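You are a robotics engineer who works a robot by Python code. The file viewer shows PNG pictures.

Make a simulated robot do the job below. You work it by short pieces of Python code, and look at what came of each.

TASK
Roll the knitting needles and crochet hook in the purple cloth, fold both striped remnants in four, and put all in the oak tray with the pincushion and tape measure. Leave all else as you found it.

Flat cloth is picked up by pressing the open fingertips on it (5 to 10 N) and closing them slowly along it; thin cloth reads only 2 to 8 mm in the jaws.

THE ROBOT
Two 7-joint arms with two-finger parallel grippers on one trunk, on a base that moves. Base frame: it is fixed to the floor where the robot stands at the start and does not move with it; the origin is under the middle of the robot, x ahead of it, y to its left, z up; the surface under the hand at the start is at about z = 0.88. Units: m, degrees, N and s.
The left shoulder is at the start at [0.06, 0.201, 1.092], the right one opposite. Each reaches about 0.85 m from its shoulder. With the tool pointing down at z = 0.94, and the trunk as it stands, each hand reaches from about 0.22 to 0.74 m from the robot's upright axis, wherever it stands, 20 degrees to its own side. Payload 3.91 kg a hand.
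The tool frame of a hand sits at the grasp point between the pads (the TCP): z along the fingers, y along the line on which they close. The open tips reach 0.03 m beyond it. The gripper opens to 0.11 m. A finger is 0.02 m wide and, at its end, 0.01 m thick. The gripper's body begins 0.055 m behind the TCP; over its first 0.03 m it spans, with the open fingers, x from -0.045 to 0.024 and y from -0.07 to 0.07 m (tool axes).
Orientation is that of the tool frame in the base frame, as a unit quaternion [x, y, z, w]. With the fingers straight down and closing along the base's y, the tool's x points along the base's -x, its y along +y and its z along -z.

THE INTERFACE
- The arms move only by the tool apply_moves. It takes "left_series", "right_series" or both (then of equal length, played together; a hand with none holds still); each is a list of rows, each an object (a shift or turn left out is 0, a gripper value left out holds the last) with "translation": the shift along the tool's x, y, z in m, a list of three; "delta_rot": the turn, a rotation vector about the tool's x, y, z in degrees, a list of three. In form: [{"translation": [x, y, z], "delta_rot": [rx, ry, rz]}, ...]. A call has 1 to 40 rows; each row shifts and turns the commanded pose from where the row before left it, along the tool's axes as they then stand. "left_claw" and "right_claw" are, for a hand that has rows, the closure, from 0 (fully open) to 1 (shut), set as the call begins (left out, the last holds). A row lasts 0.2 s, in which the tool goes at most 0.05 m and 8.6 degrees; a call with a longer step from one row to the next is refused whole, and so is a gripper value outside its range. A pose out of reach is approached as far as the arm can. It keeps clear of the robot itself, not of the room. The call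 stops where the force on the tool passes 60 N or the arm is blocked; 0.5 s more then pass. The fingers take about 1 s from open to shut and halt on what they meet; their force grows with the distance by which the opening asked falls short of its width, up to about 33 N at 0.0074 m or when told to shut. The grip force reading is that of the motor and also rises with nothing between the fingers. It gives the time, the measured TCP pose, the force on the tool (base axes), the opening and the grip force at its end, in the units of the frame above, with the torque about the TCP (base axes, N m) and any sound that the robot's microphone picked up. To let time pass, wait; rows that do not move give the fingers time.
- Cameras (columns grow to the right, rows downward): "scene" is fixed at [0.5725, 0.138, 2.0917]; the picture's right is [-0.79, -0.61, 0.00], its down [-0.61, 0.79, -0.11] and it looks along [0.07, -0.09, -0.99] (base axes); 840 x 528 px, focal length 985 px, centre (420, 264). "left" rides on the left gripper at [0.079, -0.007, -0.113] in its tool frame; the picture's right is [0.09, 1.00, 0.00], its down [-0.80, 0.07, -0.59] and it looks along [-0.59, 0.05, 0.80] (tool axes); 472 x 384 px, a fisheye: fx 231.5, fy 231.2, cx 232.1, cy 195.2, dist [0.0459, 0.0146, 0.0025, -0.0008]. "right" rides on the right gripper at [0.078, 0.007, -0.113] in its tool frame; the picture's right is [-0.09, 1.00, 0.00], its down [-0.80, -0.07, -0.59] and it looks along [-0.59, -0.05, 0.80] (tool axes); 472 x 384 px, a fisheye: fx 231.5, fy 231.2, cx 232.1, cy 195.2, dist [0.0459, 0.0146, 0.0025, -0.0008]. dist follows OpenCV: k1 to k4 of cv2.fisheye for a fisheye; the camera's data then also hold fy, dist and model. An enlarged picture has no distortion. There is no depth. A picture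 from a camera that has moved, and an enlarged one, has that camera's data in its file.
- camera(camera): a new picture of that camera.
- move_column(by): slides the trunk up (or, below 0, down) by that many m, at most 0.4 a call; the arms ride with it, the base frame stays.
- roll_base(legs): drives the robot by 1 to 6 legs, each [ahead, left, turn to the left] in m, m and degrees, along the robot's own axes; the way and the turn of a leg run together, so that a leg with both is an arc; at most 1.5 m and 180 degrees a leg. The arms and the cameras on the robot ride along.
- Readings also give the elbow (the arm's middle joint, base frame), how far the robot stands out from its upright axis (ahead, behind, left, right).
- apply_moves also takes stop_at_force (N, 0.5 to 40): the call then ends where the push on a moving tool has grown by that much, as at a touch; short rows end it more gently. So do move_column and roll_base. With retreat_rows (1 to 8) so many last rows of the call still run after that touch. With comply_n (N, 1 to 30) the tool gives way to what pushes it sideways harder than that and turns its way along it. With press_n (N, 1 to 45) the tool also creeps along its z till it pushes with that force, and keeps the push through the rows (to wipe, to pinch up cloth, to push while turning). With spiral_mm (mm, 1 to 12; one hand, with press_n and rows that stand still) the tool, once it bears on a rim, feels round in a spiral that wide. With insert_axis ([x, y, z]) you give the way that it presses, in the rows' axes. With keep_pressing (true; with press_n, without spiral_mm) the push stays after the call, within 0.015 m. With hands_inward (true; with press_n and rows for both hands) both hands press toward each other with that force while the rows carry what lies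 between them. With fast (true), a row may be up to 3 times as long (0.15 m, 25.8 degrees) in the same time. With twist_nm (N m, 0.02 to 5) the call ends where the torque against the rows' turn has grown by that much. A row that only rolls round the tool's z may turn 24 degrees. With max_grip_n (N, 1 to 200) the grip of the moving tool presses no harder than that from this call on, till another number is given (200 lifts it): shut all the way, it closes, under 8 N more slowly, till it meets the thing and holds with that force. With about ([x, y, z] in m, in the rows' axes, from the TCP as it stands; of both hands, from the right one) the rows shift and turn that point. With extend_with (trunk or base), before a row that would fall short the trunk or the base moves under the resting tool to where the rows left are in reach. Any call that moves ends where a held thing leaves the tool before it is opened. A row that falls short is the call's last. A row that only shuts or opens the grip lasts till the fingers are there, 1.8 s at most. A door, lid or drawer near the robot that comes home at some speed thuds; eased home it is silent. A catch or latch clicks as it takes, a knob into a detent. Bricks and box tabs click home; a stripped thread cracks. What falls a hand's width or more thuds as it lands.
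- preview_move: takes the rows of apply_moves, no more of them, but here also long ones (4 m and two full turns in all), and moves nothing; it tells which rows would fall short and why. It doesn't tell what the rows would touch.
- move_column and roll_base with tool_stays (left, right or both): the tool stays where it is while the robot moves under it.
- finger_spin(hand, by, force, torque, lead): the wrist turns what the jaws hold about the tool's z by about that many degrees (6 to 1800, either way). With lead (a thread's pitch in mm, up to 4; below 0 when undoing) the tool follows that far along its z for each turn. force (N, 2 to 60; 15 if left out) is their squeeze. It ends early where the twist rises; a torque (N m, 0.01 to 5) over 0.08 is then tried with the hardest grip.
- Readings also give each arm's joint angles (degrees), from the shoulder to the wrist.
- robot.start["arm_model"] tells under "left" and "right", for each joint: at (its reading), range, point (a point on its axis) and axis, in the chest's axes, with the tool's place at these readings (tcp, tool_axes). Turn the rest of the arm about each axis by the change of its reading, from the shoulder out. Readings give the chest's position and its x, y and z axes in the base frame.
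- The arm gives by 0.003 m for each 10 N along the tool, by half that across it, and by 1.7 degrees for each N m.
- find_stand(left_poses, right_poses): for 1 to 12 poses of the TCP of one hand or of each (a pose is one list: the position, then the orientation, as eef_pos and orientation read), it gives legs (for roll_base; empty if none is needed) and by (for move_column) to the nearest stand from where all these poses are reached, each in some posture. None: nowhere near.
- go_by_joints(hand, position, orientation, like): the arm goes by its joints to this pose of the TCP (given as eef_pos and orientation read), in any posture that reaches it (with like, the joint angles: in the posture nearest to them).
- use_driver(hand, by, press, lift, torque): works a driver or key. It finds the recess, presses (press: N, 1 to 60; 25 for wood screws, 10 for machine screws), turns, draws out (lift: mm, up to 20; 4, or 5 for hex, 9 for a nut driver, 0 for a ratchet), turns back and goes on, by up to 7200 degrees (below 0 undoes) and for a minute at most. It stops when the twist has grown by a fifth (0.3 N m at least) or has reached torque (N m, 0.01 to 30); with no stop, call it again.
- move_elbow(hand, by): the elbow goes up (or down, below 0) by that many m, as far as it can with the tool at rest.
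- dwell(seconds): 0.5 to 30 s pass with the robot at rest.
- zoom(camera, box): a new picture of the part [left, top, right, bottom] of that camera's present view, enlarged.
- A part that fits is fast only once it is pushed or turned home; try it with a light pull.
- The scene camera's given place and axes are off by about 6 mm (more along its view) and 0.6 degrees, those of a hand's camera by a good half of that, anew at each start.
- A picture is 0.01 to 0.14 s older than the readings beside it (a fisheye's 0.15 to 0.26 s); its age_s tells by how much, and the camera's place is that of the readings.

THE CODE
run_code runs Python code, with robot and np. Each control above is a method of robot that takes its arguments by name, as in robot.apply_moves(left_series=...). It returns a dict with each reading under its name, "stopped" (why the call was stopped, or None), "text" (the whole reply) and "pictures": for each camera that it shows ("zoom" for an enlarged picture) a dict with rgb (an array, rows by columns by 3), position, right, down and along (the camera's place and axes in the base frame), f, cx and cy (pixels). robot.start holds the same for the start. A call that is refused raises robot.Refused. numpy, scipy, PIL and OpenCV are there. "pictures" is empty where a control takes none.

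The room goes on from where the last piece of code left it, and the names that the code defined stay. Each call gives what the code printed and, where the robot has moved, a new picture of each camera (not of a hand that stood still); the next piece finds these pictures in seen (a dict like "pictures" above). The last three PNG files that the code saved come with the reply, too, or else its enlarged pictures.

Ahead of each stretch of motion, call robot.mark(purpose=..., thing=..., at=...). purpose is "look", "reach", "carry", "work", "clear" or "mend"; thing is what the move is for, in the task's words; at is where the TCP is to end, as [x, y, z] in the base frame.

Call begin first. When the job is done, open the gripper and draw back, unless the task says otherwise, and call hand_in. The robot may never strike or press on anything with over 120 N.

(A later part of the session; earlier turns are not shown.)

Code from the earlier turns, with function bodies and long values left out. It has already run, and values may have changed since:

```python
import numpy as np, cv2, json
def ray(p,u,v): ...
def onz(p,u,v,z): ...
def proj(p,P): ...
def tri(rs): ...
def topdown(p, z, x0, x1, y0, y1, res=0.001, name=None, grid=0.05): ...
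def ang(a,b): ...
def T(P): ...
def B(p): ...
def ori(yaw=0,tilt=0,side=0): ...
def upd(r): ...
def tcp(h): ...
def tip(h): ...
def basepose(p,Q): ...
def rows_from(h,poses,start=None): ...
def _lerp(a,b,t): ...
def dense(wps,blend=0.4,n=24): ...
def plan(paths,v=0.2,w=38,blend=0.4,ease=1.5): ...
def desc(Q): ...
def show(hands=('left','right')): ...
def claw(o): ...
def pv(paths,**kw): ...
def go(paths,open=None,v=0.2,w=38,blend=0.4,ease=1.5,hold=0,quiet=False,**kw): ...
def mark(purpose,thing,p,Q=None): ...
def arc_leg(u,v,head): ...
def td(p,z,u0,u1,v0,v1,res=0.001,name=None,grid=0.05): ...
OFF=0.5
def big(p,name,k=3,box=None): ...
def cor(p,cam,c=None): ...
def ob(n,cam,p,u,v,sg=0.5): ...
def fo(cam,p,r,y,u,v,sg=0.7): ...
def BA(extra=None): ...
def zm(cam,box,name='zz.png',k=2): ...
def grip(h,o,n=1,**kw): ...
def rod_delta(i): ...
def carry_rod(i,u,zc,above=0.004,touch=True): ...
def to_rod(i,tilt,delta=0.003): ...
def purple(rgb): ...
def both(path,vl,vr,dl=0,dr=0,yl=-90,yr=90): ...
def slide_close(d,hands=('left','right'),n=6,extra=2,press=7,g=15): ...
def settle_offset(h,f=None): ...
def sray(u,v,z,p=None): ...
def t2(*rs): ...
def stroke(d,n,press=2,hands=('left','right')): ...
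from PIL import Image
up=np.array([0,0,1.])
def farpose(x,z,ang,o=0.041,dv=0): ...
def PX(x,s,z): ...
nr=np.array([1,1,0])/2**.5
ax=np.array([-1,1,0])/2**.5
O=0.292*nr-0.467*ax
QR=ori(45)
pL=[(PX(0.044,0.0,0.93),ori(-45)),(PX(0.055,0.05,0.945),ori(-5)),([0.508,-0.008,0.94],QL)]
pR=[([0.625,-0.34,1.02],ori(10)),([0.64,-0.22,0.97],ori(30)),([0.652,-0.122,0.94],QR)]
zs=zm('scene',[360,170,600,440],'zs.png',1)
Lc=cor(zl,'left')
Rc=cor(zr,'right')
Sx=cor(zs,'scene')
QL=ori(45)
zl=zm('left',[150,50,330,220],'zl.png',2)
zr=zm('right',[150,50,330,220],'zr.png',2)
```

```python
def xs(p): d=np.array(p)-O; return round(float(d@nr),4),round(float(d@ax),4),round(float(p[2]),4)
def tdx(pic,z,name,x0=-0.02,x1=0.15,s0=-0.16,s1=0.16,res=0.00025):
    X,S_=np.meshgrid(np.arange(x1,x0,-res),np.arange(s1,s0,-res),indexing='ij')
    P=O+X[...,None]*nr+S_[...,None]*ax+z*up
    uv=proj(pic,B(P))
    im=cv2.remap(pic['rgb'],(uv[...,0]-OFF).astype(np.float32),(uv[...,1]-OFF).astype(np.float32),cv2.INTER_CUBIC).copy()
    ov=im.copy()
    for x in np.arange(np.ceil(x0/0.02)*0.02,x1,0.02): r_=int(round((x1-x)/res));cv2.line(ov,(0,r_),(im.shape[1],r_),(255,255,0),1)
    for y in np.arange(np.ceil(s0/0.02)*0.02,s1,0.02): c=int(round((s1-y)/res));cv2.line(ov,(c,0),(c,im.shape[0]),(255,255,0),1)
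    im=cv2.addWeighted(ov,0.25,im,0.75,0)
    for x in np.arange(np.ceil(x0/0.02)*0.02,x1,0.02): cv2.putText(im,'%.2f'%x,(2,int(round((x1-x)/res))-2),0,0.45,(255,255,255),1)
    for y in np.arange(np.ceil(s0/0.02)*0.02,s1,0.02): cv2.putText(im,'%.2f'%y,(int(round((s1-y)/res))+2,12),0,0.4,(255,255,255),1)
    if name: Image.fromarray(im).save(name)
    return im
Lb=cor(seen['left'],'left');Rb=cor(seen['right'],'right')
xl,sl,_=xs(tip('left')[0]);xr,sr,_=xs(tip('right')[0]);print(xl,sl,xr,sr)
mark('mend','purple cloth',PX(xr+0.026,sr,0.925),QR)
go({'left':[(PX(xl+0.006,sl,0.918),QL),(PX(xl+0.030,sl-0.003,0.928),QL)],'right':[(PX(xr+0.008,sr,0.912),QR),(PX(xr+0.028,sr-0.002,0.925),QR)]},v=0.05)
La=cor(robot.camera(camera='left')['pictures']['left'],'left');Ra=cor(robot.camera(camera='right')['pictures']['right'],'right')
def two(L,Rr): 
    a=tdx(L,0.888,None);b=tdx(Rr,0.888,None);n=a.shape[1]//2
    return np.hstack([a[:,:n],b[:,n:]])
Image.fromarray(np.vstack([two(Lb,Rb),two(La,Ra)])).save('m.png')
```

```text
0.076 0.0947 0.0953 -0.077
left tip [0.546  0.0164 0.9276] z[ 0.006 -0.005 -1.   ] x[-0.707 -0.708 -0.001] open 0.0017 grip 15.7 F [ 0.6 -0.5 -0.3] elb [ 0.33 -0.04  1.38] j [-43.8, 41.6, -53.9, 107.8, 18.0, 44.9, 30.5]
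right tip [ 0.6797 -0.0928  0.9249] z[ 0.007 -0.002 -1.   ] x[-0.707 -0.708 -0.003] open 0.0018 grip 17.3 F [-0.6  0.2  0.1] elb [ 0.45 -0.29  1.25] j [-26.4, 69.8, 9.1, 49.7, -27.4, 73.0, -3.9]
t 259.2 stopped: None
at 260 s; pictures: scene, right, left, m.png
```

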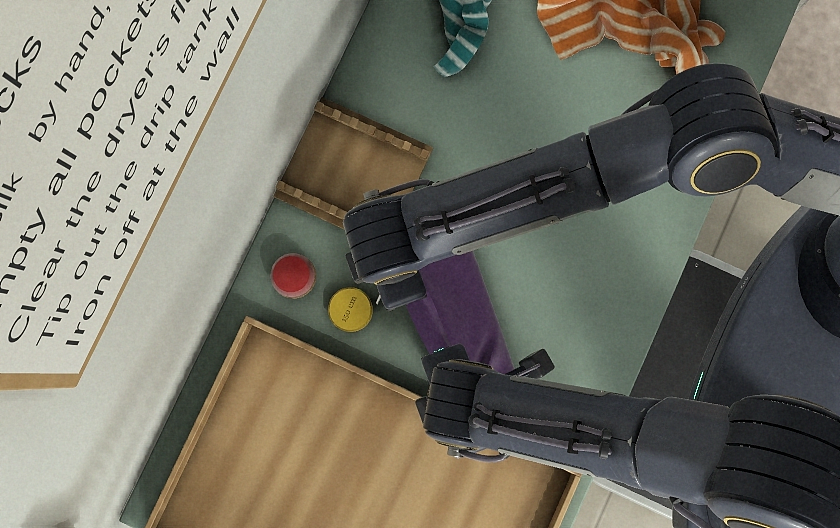

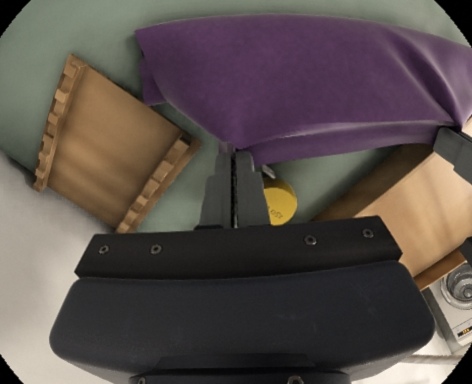

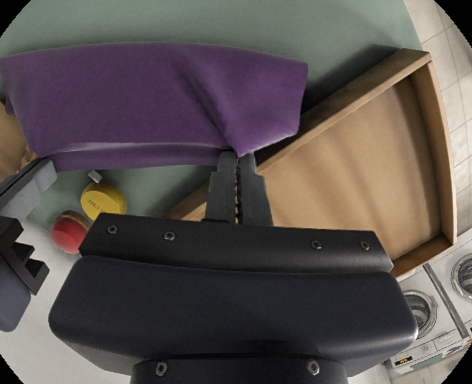

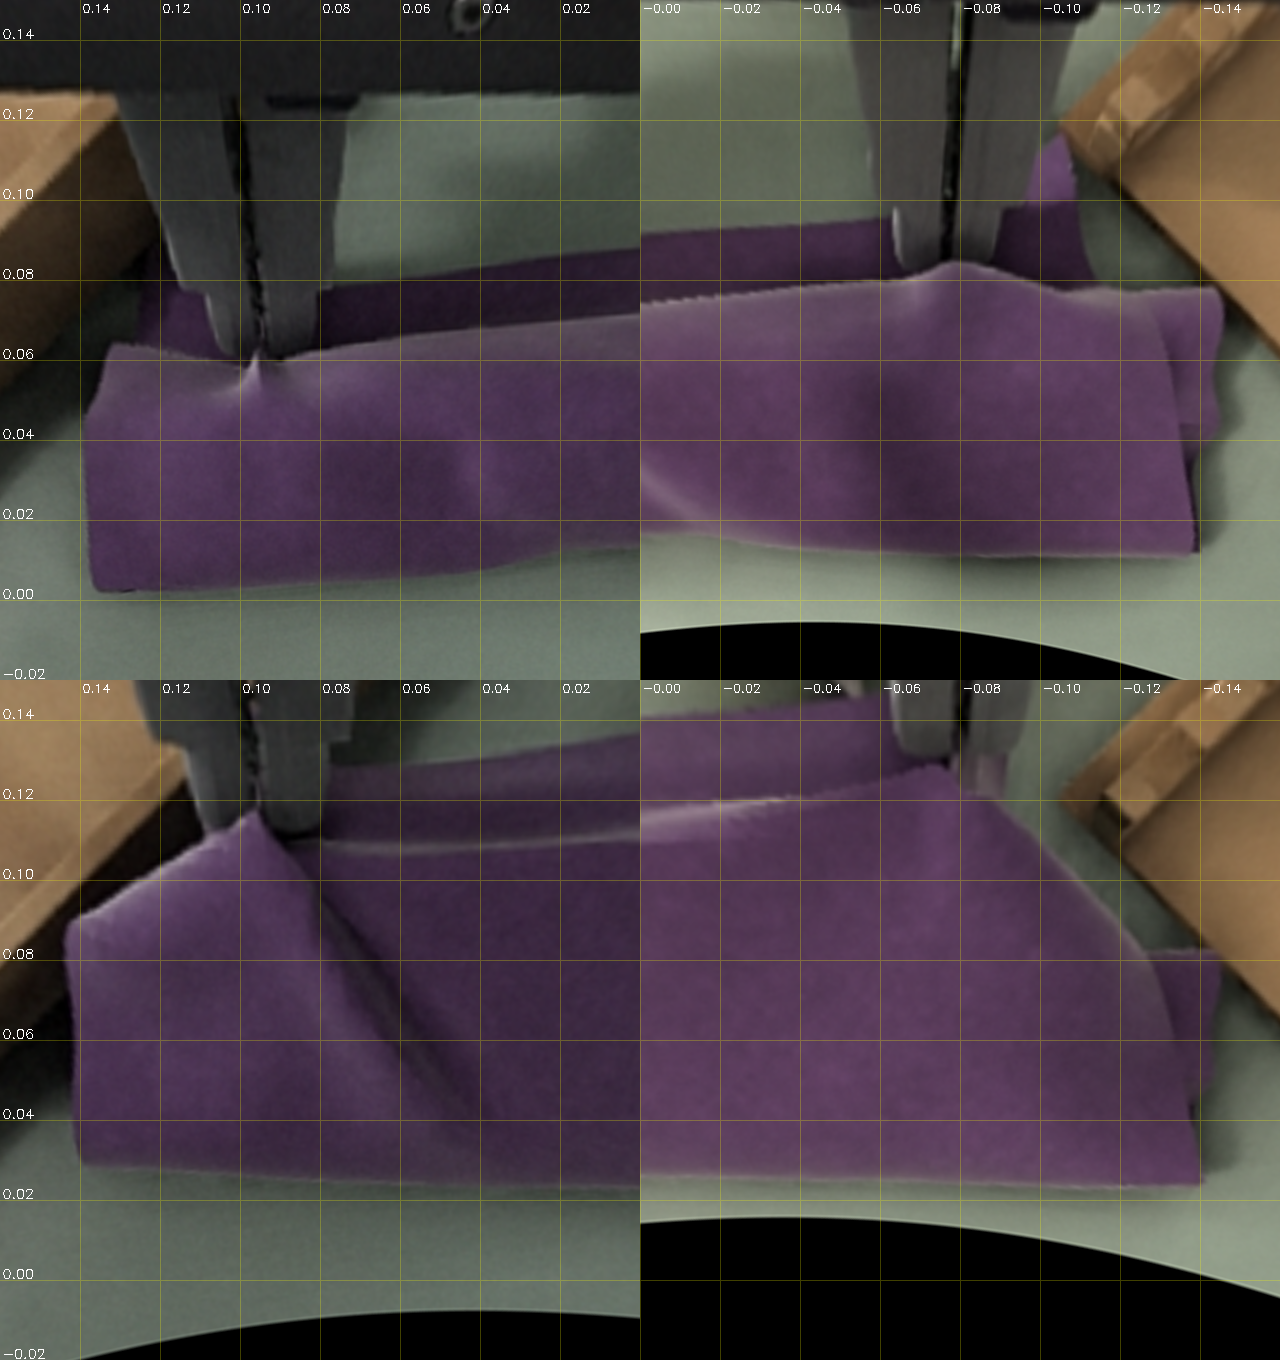

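```python
mark('clear','purple cloth',PX(0.116,sr-0.002,0.893),QR)
go({'left':[(PX(0.097,sl-0.003,0.906),QL)],'right':[(PX(0.117,sr-0.002,0.896),QR)]},v=0.05,quiet=True)
grip(['left','right'],0.013)
QL=ori(-45)
pL=[(PX(0.097,sl-0.003,0.945),ori(45)),(PX(0.075,0.05,0.955),ori(0)),(PX(0.052,0.0,0.95),QL)]
pR=[(PX(0.117,sr-0.002,0.94),QR),([0.66,-0.22,0.99],ori(25)),([0.60,-0.36,1.03],ori(0))]
mark('reach','purple roll',pL[-1][0],QL)
go({'left':pL,'right':pR},v=0.2,blend=0.3)
zl=zm('left',[110,0,370,230],'zl.png',2);Lc=cor(zl,'left')
z1=zm('right',[310,40,472,180],'z1.png',2);Rc=cor(z1,'right')
zs=zm('scene',[360,170,600,440],'zs.png',1);Sx=cor(zs,'scene')
Image.fromarray(np.vstack([tdx(Sx,0.892,None),tdx(Lc,0.892,None)])).save('m.png')
```

```text
left tip [0.5405 0.0105 0.9061] z[-0.001  0.002 -1.   ] x[-0.707 -0.708 -0.001] open 0.0127 grip 0.0 F [0.1 0.1 0. ] elb [ 0.34 -0.04  1.38] j [-42.5, 43.9, -51.7, 109.4, 19.5, 41.4, 30.3]
right tip [ 0.6757 -0.0968  0.8963] z[-0.005  0.003 -1.   ] x[-0.708 -0.706  0.002] open 0.0128 grip 0.0 F [ 0.  -0.7  0.6] elb [ 0.45 -0.29  1.24] j [-25.2, 71.2, 8.8, 52.0, -27.4, 69.7, -3.7]
t 261.7 stopped: None
left tip [ 0.5732 -0.0877  0.9497] z[-0.004  0.002 -1.   ] x[-0.706  0.708  0.004] open 0.0127 grip 0.1 F [ 0.   0.2 -0.1] elb [ 0.34 -0.02  1.38] j [-39.2, 40.9, -29.6, 97.0, -0.6, 51.6, -29.6]
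right tip [ 0.5987 -0.3595  1.0299] z[ 0.002  0.002 -1.   ] x[-1.    -0.001 -0.002] open 0.0128 grip 0.1 F [ 0.4 -0.2  0.1] elb [ 0.32 -0.45  1.38] j [-10.8, 28.3, -0.3, 88.7, -21.2, 67.9, 19.2]
t 266.1 stopped: None
at 266 s; pictures: scene, right, left, z1.png, zs.png, m.png
```

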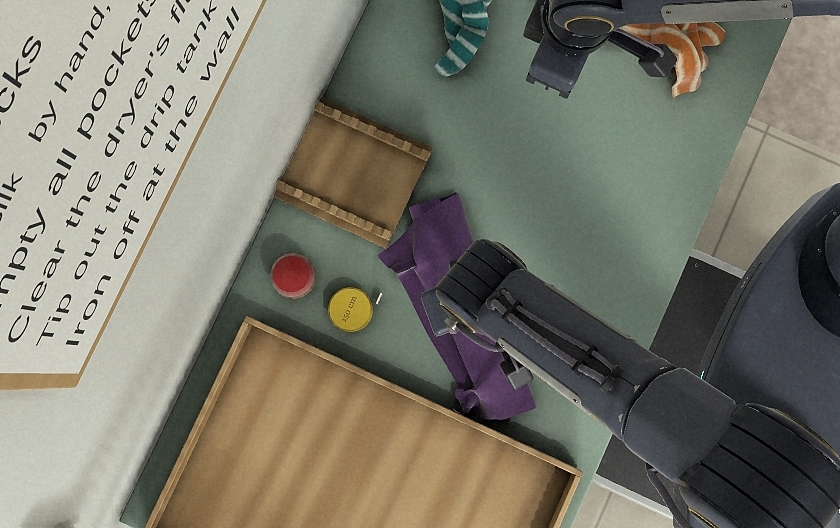

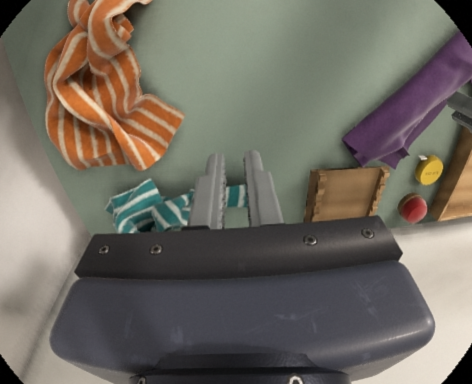

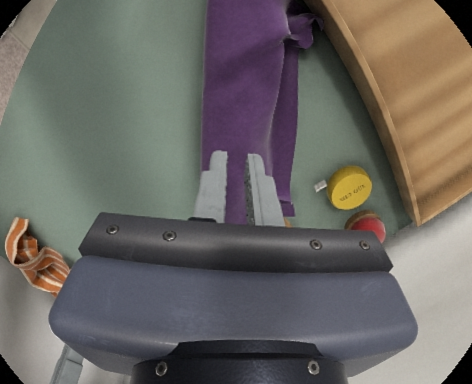

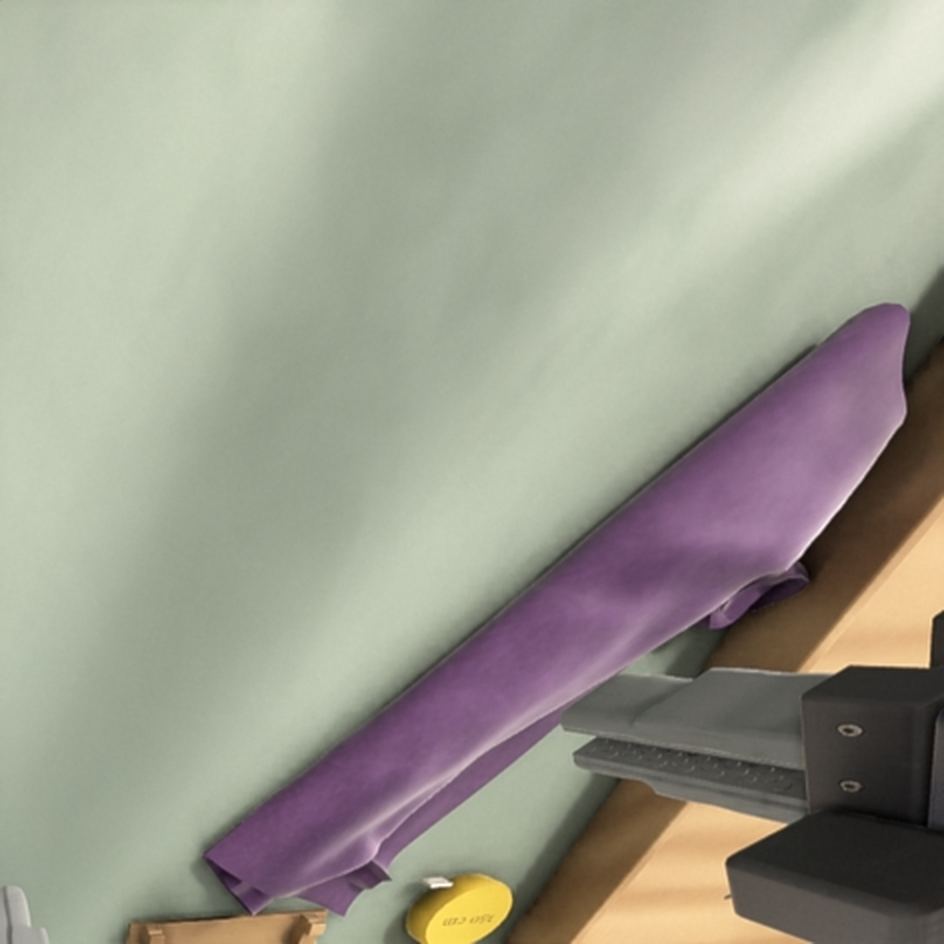

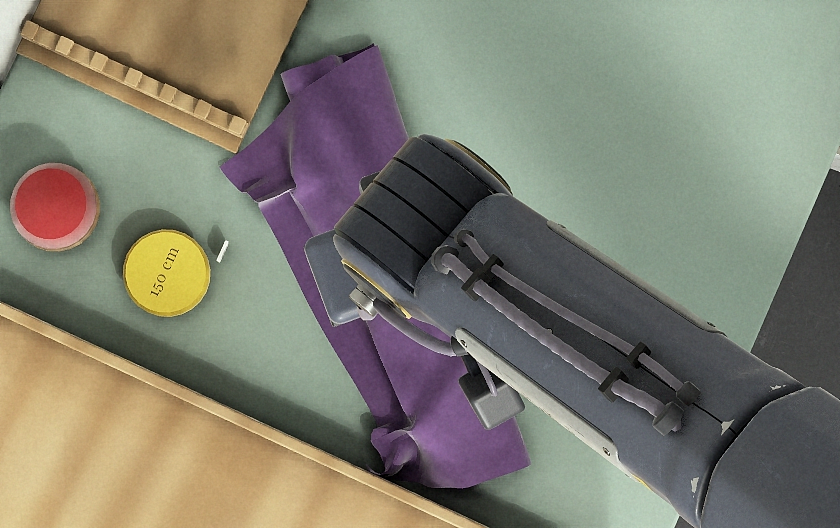

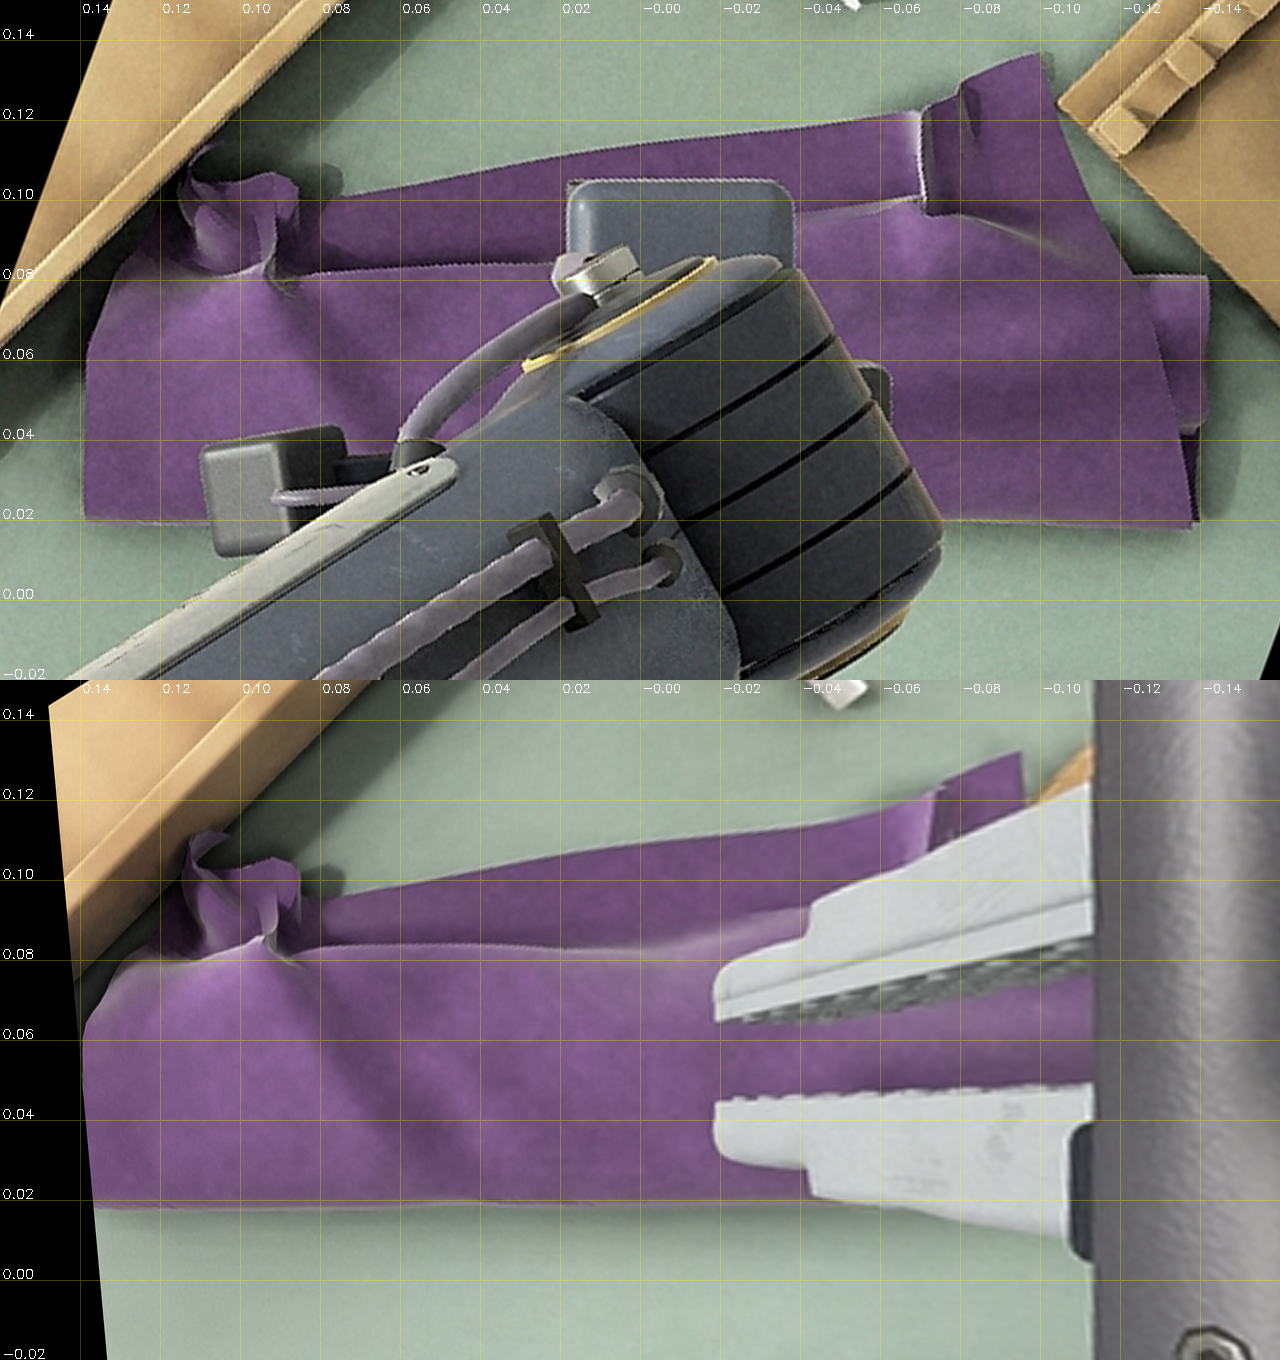

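```python
big(Lb,'a.png',5,(330,60,472,200))
z=zm('scene',[530,440,610,520],'b.png',1);Sz=cor(z,'scene')
z=zm('left',[370,160,472,260],'c.png',2);Lz=cor(z,'left')
```

```text
at 266 s; pictures: a.png, b.png, c.png
```

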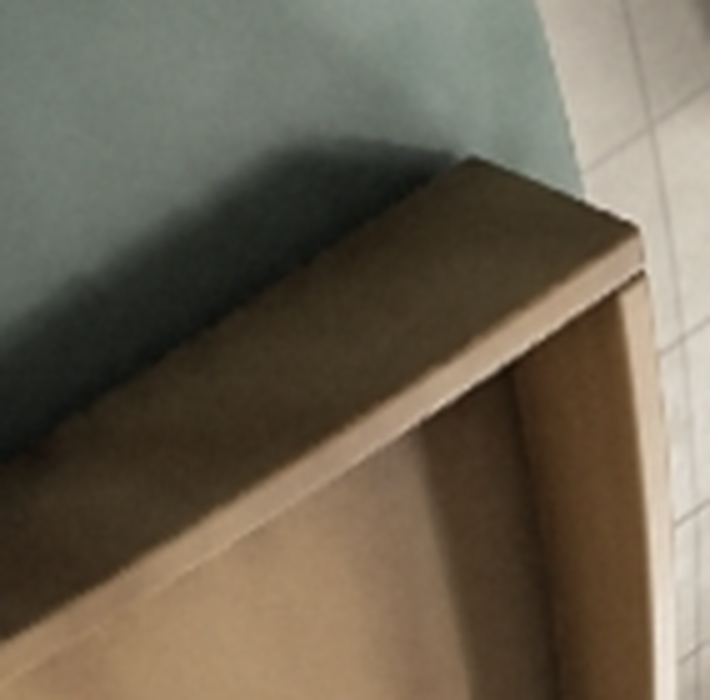

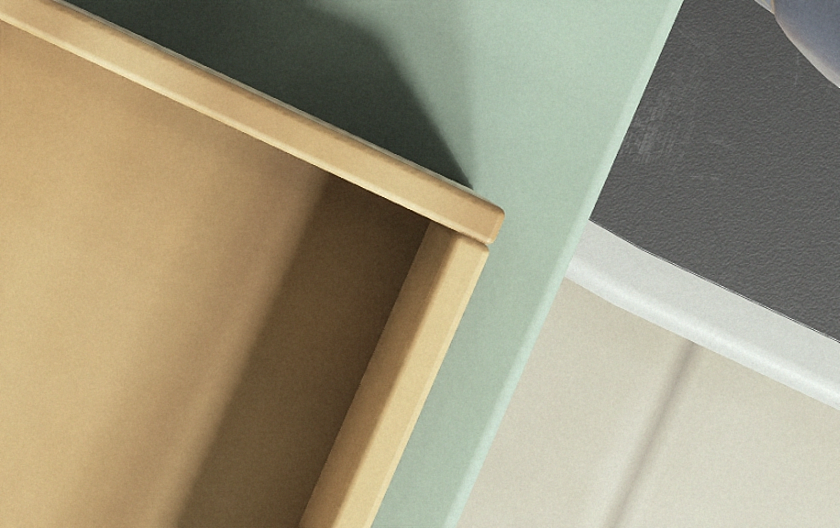

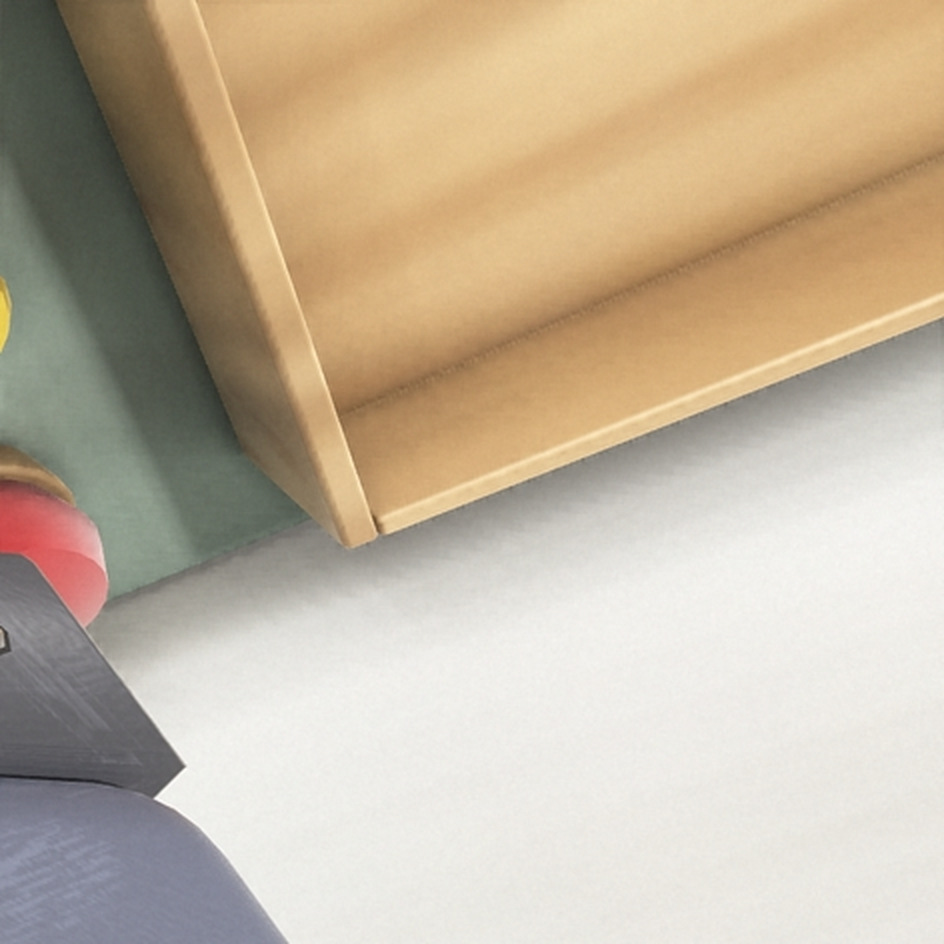

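```python
print('top near',t2(ray(Lb,330+640/5,60+228/5),ray(Sz,504,209)))
print('bottom near',T(onz(Lb,330+472/5,60+156/5,0.879)), T(onz(Sz,471,189,0.879)))
print('bottom far',T(onz(Lz,240/2,443/2,0.879)))
for z in (0.91,0.92,0.93): print(z,'top far',T(onz(Lz,347/2,547/2,z)),'top near',T(onz(Lb,330+640/5,60+228/5,z)),T(onz(Sz,504,209,z)))
for z in (0.882,0.887,0.892): print(z,'floor far',T(onz(Lz,600/2,305/2,z)),'floor near',T(onz(Lb,330+535/5,60+500/5,z)),T(onz(Sz,365,378,z)))
for z in (0.92,0.93): print('inner top far',T(onz(Lz,600/2,432/2,z)),'inner top near',T(onz(Sz,400,400,z)))
```

```text
top near (array([0.3748, 0.0327, 0.9138]), [0.0016, 0.0016])
bottom near [0.373  0.0325 0.879 ] [0.3766 0.0338 0.879 ]
bottom far [0.8099 0.0353 0.879 ]
0.91 top far [0.8193 0.0367 0.91  ] top near [0.3701 0.0353 0.91  ] [0.3754 0.0338 0.91  ]
0.92 top far [0.8026 0.0327 0.92  ] top near [0.3788 0.0263 0.92  ] [0.3773 0.0336 0.92  ]
0.93 top far [0.7859 0.0286 0.93  ] top near [0.3876 0.0174 0.93  ] [0.3791 0.0333 0.93  ]
0.882 floor far [0.8124 0.1086 0.882 ] floor near [0.3775 0.0998 0.882 ] [0.3809 0.0726 0.882 ]
0.887 floor far [0.8053 0.1051 0.887 ] floor near [0.3807 0.094  0.887 ] [0.3818 0.0724 0.887 ]
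0.892 floor far [0.7982 0.1017 0.892 ] floor near [0.384  0.0882 0.892 ] [0.3827 0.0721 0.892 ]
inner top far [0.7972 0.0796 0.92  ] inner top near [0.3805 0.0714 0.92  ]
inner top far [0.7808 0.0729 0.93  ] inner top near [0.3823 0.0708 0.93  ]
at 266 s; pictures: none, as the robot has not moved
```

```python
mark('reach','purple roll',PX(0.050,0,0.888),QL)
go({'left':[(PX(0.050,0,0.925),QL),(PX(0.050,0,0.888),QL)]},open={'left':0.072},v=0.05,max_grip_n=30)
r=go({'left':[(PX(0.048,0,0.897),QL)]},open={'left':0.0},v=0.008,hold=2,max_grip_n=14)
o1=r['left_opening']
r=go({'left':[(PX(0.046,0,0.906),QL)]},v=0.03,hold=2)
o2=r['left_opening'];print(o1,o2,r['left_ft_force'])
if not r['stopped'] and o2<0.031 and r['left_gripper_force']>8 and r['left_ft_force'][2]<-0.7 and abs(o1-o2)<0.002:
    pL=[([0.56,-0.085,0.946],ori(-36)),([0.545,-0.03,0.949],ori(-12)),([0.54,0.04,0.949],ori(0)),([0.54,0.10,0.945],ori(0)),([0.54,0.16,0.919],ori(0)),([0.54,0.225,0.915],ori(0)),([0.54,0.255,0.906],ori(0))]
    mark('carry','purple roll',pL[-1][0],ori(0))
    go({'left':pL},v=0.12,w=25)
zl=zm('left',[110,0,400,230],'zl.png',2);Lc=cor(zl,'left')
```

```text
left tip [ 0.5717 -0.0883  0.8884] z[-0.004 -0.007 -1.   ] x[-0.704  0.71  -0.002] open 0.0718 grip 0.0 F [0.2 0.1 0. ] elb [ 0.37 -0.03  1.36] j [-35.0, 47.2, -27.1, 99.5, 0.8, 41.9, -30.8]
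t 268.1 stopped: None
left tip [ 0.5708 -0.0898  0.8966] z[ 0.005  0.004 -1.   ] x[-0.71   0.704 -0.   ] open 0.0259 grip 12.1 F [ 0.3  0.2 -1. ] elb [ 0.36 -0.03  1.36] j [-36.4, 46.4, -27.8, 99.7, 0.2, 42.7, -29.3]
t 272.8 stopped: None
left tip [ 0.5693 -0.0911  0.9058] z[ 0.002  0.003 -1.   ] x[-0.704  0.71   0.001] open 0.0259 grip 11.6 F [ 0.   0.1 -1.5] elb [ 0.36 -0.03  1.37] j [-37.1, 45.2, -27.9, 99.7, -0.2, 44.1, -29.2]
t 274.0 stopped: None
0.0259 0.0259 [0.0, 0.1, -1.5]
left tip [ 0.5565 -0.0726  0.946 ] z[ 0.    -0.004 -1.   ] x[-0.861  0.508 -0.003] open 0.0157 grip 0.1 F [ 0.   0.1 -0.3] elb [ 0.32 -0.02  1.39] j [-41.2, 38.9, -33.2, 101.9, 1.1, 48.7, -17.9]
t 275.3 stopped: stopped in row 4 (left hand): the held thing left the tool; the commanded pose is now the measured one
at 276 s; pictures: scene, left, zl.png
```

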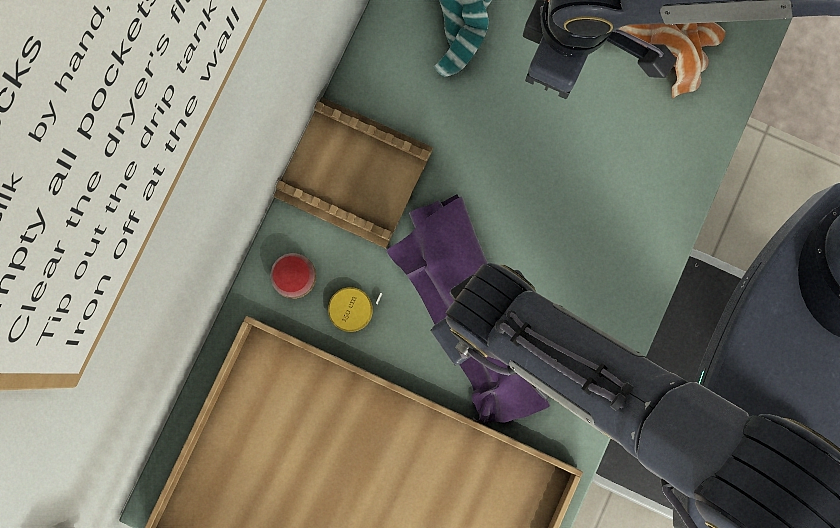

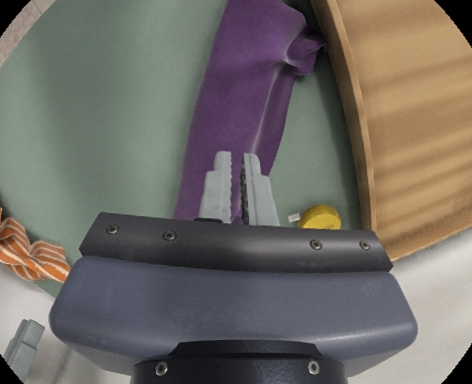

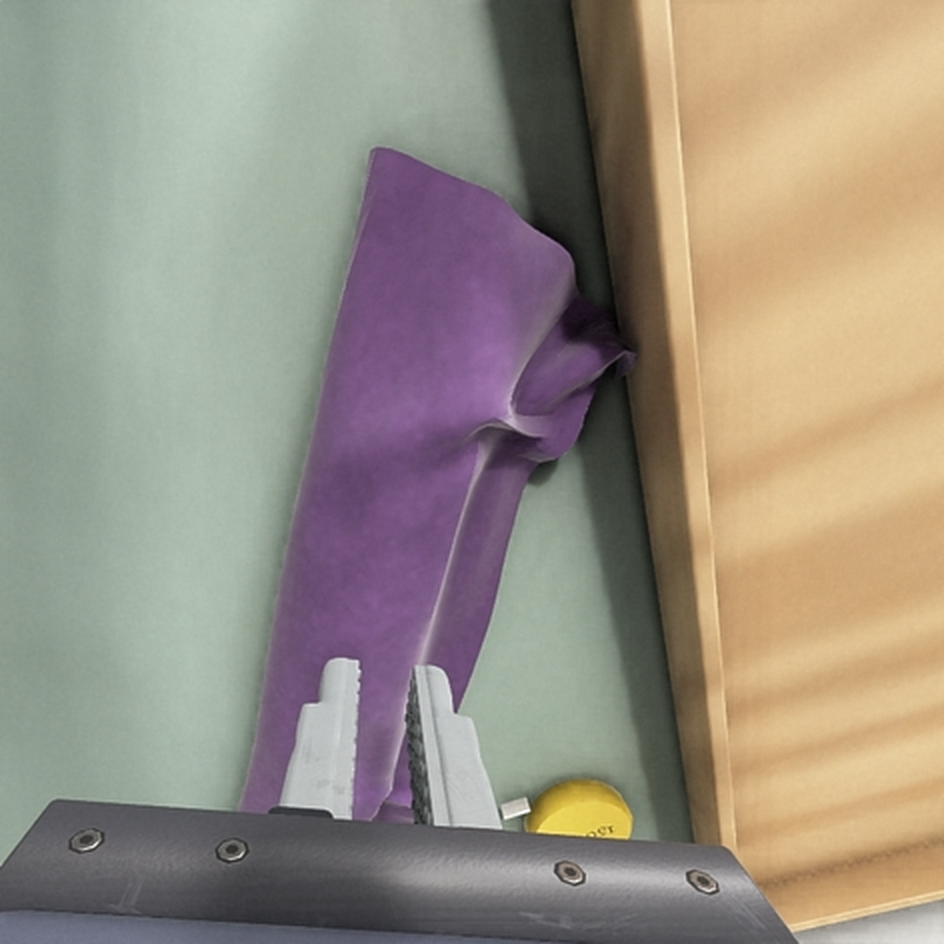

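```python
z1=zm('right',[310,40,472,180],'z1.png',2);Rc=cor(z1,'right')
zs=zm('scene',[360,170,600,440],'zs.png',1);Sx=cor(zs,'scene')
Image.fromarray(np.vstack([tdx(Sx,0.892,None),tdx(Lc,0.892,None)])).save('m.png')
```

```text
at 276 s; pictures: z1.png, zs.png, m.png
```

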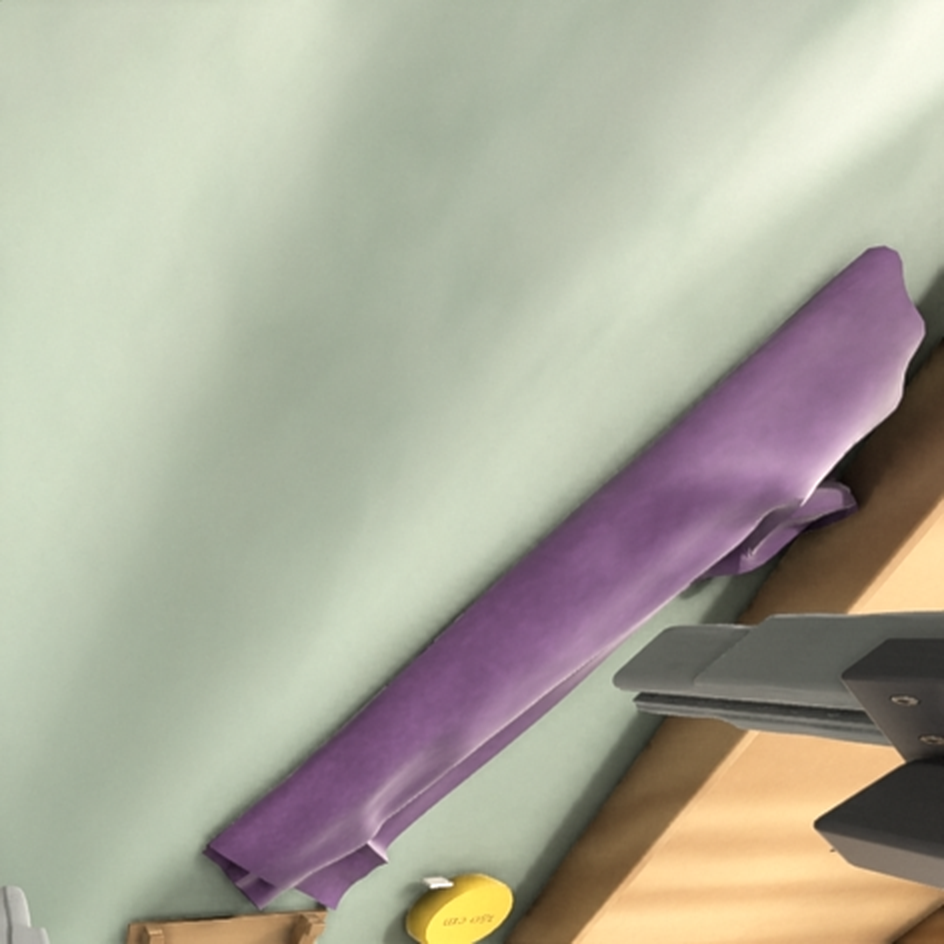

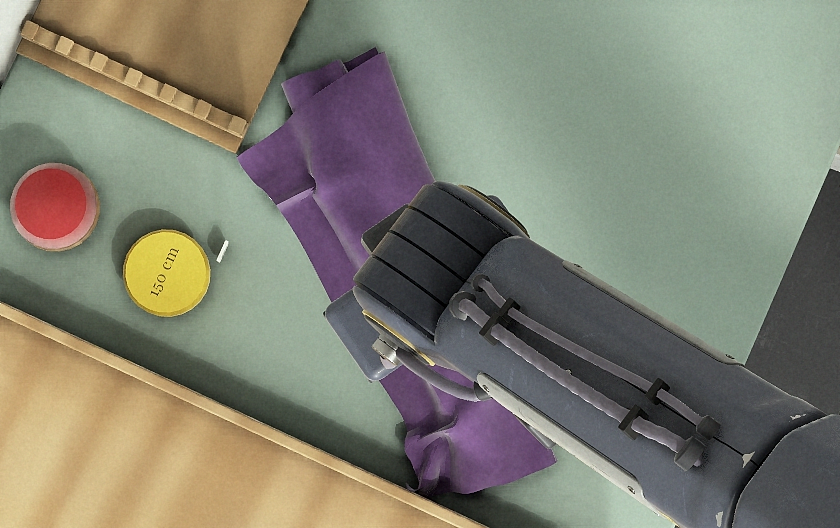

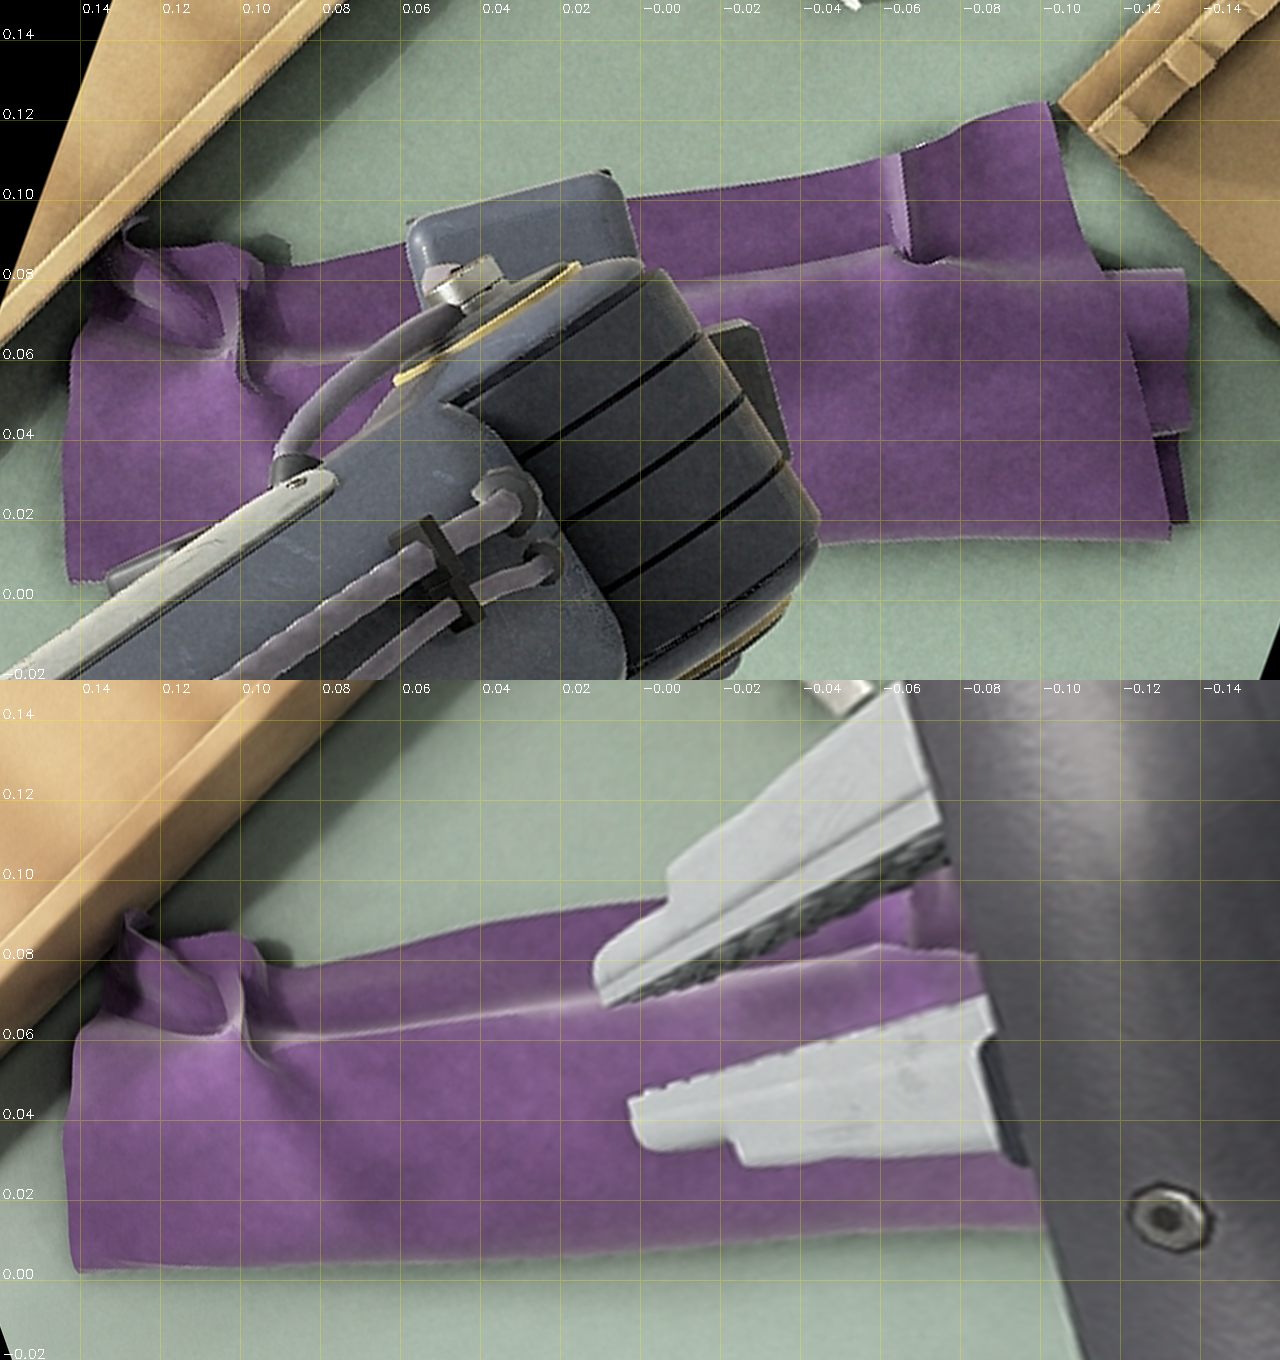

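```python
QL=ori(-42)
mark('mend','purple roll',PX(0.041,0.003,0.8825),QL)
go({'left':[(PX(0.041,0.003,0.922),QL),(PX(0.041,0.003,0.8822),QL)]},open={'left':0.079},v=0.045,max_grip_n=30)
grip('left',0.019,max_grip_n=12)
zl=zm('left',[110,0,370,230],'zl.png',2)
z1=zm('right',[310,40,472,180],'z1.png',2)
```

```text
left tip [ 0.5634 -0.0929  0.8818] z[-0.002 -0.004 -1.   ] x[-0.747  0.665 -0.001] open 0.0791 grip 0.1 F [0.1 0.1 0. ] elb [ 0.37 -0.04  1.36] j [-35.7, 47.6, -26.8, 101.3, 0.7, 40.0, -26.3]
t 278.2 stopped: None
left tip [ 0.5636 -0.0927  0.8823] z[-0.004  0.002 -1.   ] x[-0.744  0.668  0.004] open 0.0607 grip 9.9 F [0.1 0.5 1.1] elb [ 0.37 -0.04  1.36] j [-35.8, 47.7, -26.9, 101.1, 0.4, 40.4, -26.2]
t 280.3 stopped: None
at 282 s; pictures: scene, left, zl.png, z1.png
```

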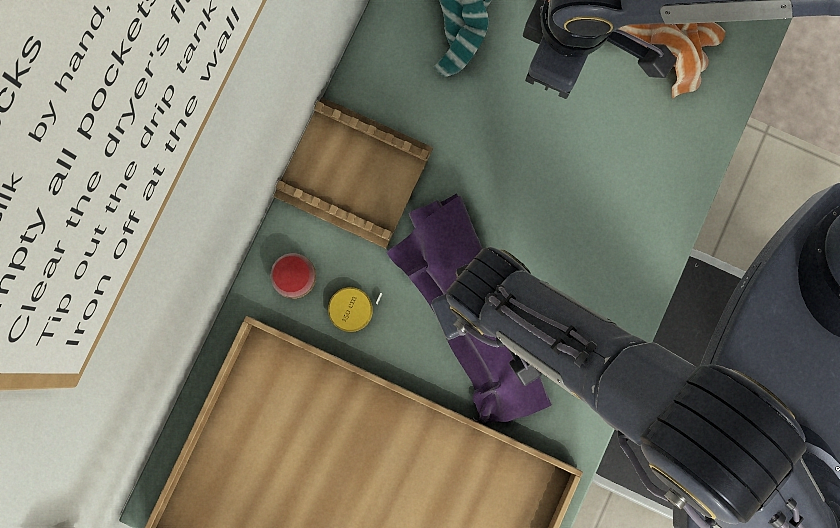

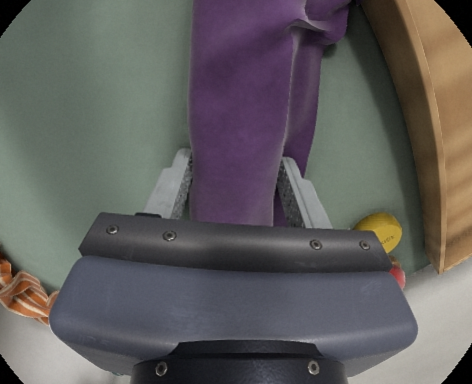

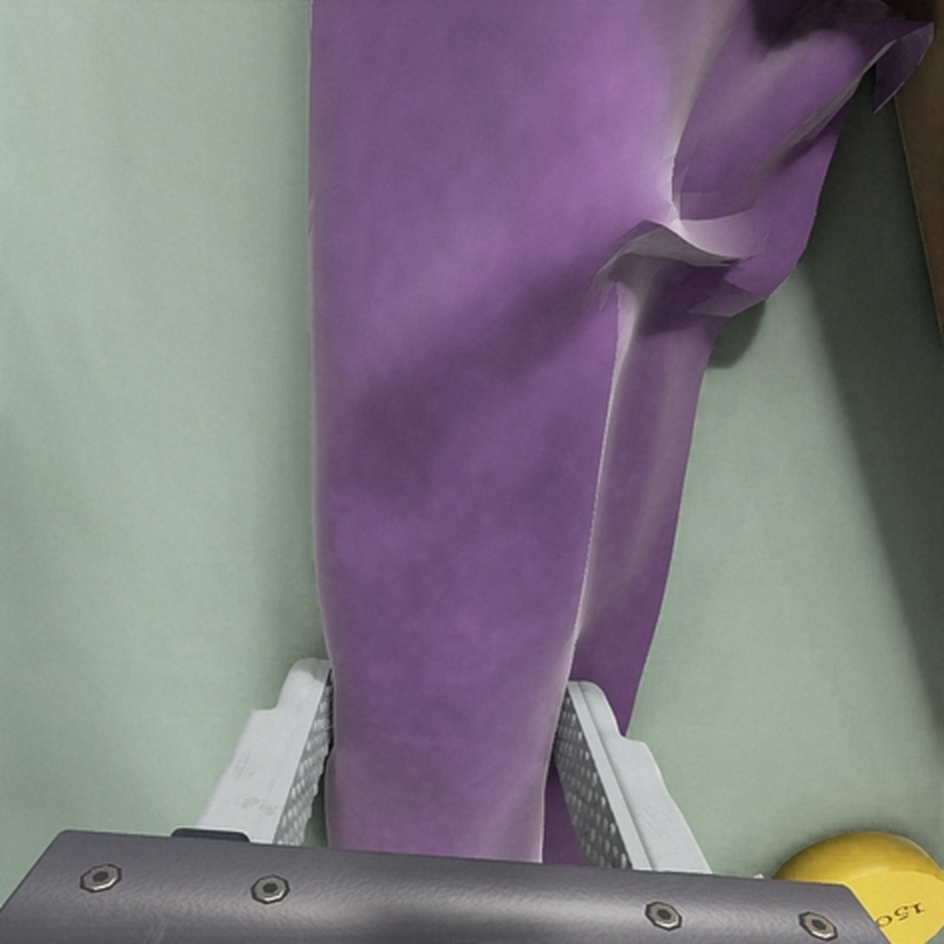

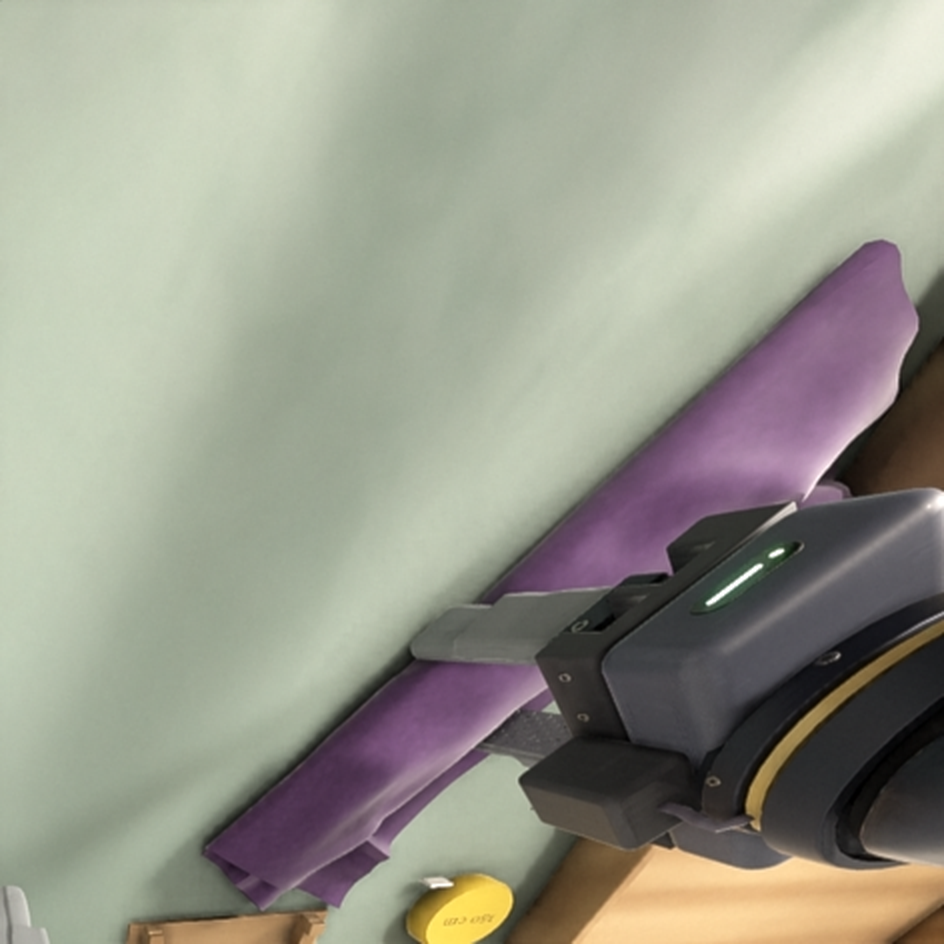

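```python
go({'left':[(PX(0.041,0.003,0.8895),QL)]},open={'left':0.019},v=0.012,hold=4,max_grip_n=12)
zl=zm('left',[110,0,370,230],'zl.png',2)
z1=zm('right',[310,40,472,180],'z1.png',2)
```

```text
left tip [ 0.5632 -0.0927  0.8901] z[ 0.003  0.001 -1.   ] x[-0.744  0.668 -0.001] open 0.0372 grip 0.7 F [0.4 0.  1.8] elb [ 0.36 -0.04  1.36] j [-36.5, 46.5, -27.2, 101.4, 0.1, 40.9, -25.9]
t 286.7 stopped: None
at 288 s; pictures: scene, left, zl.png, z1.png
```

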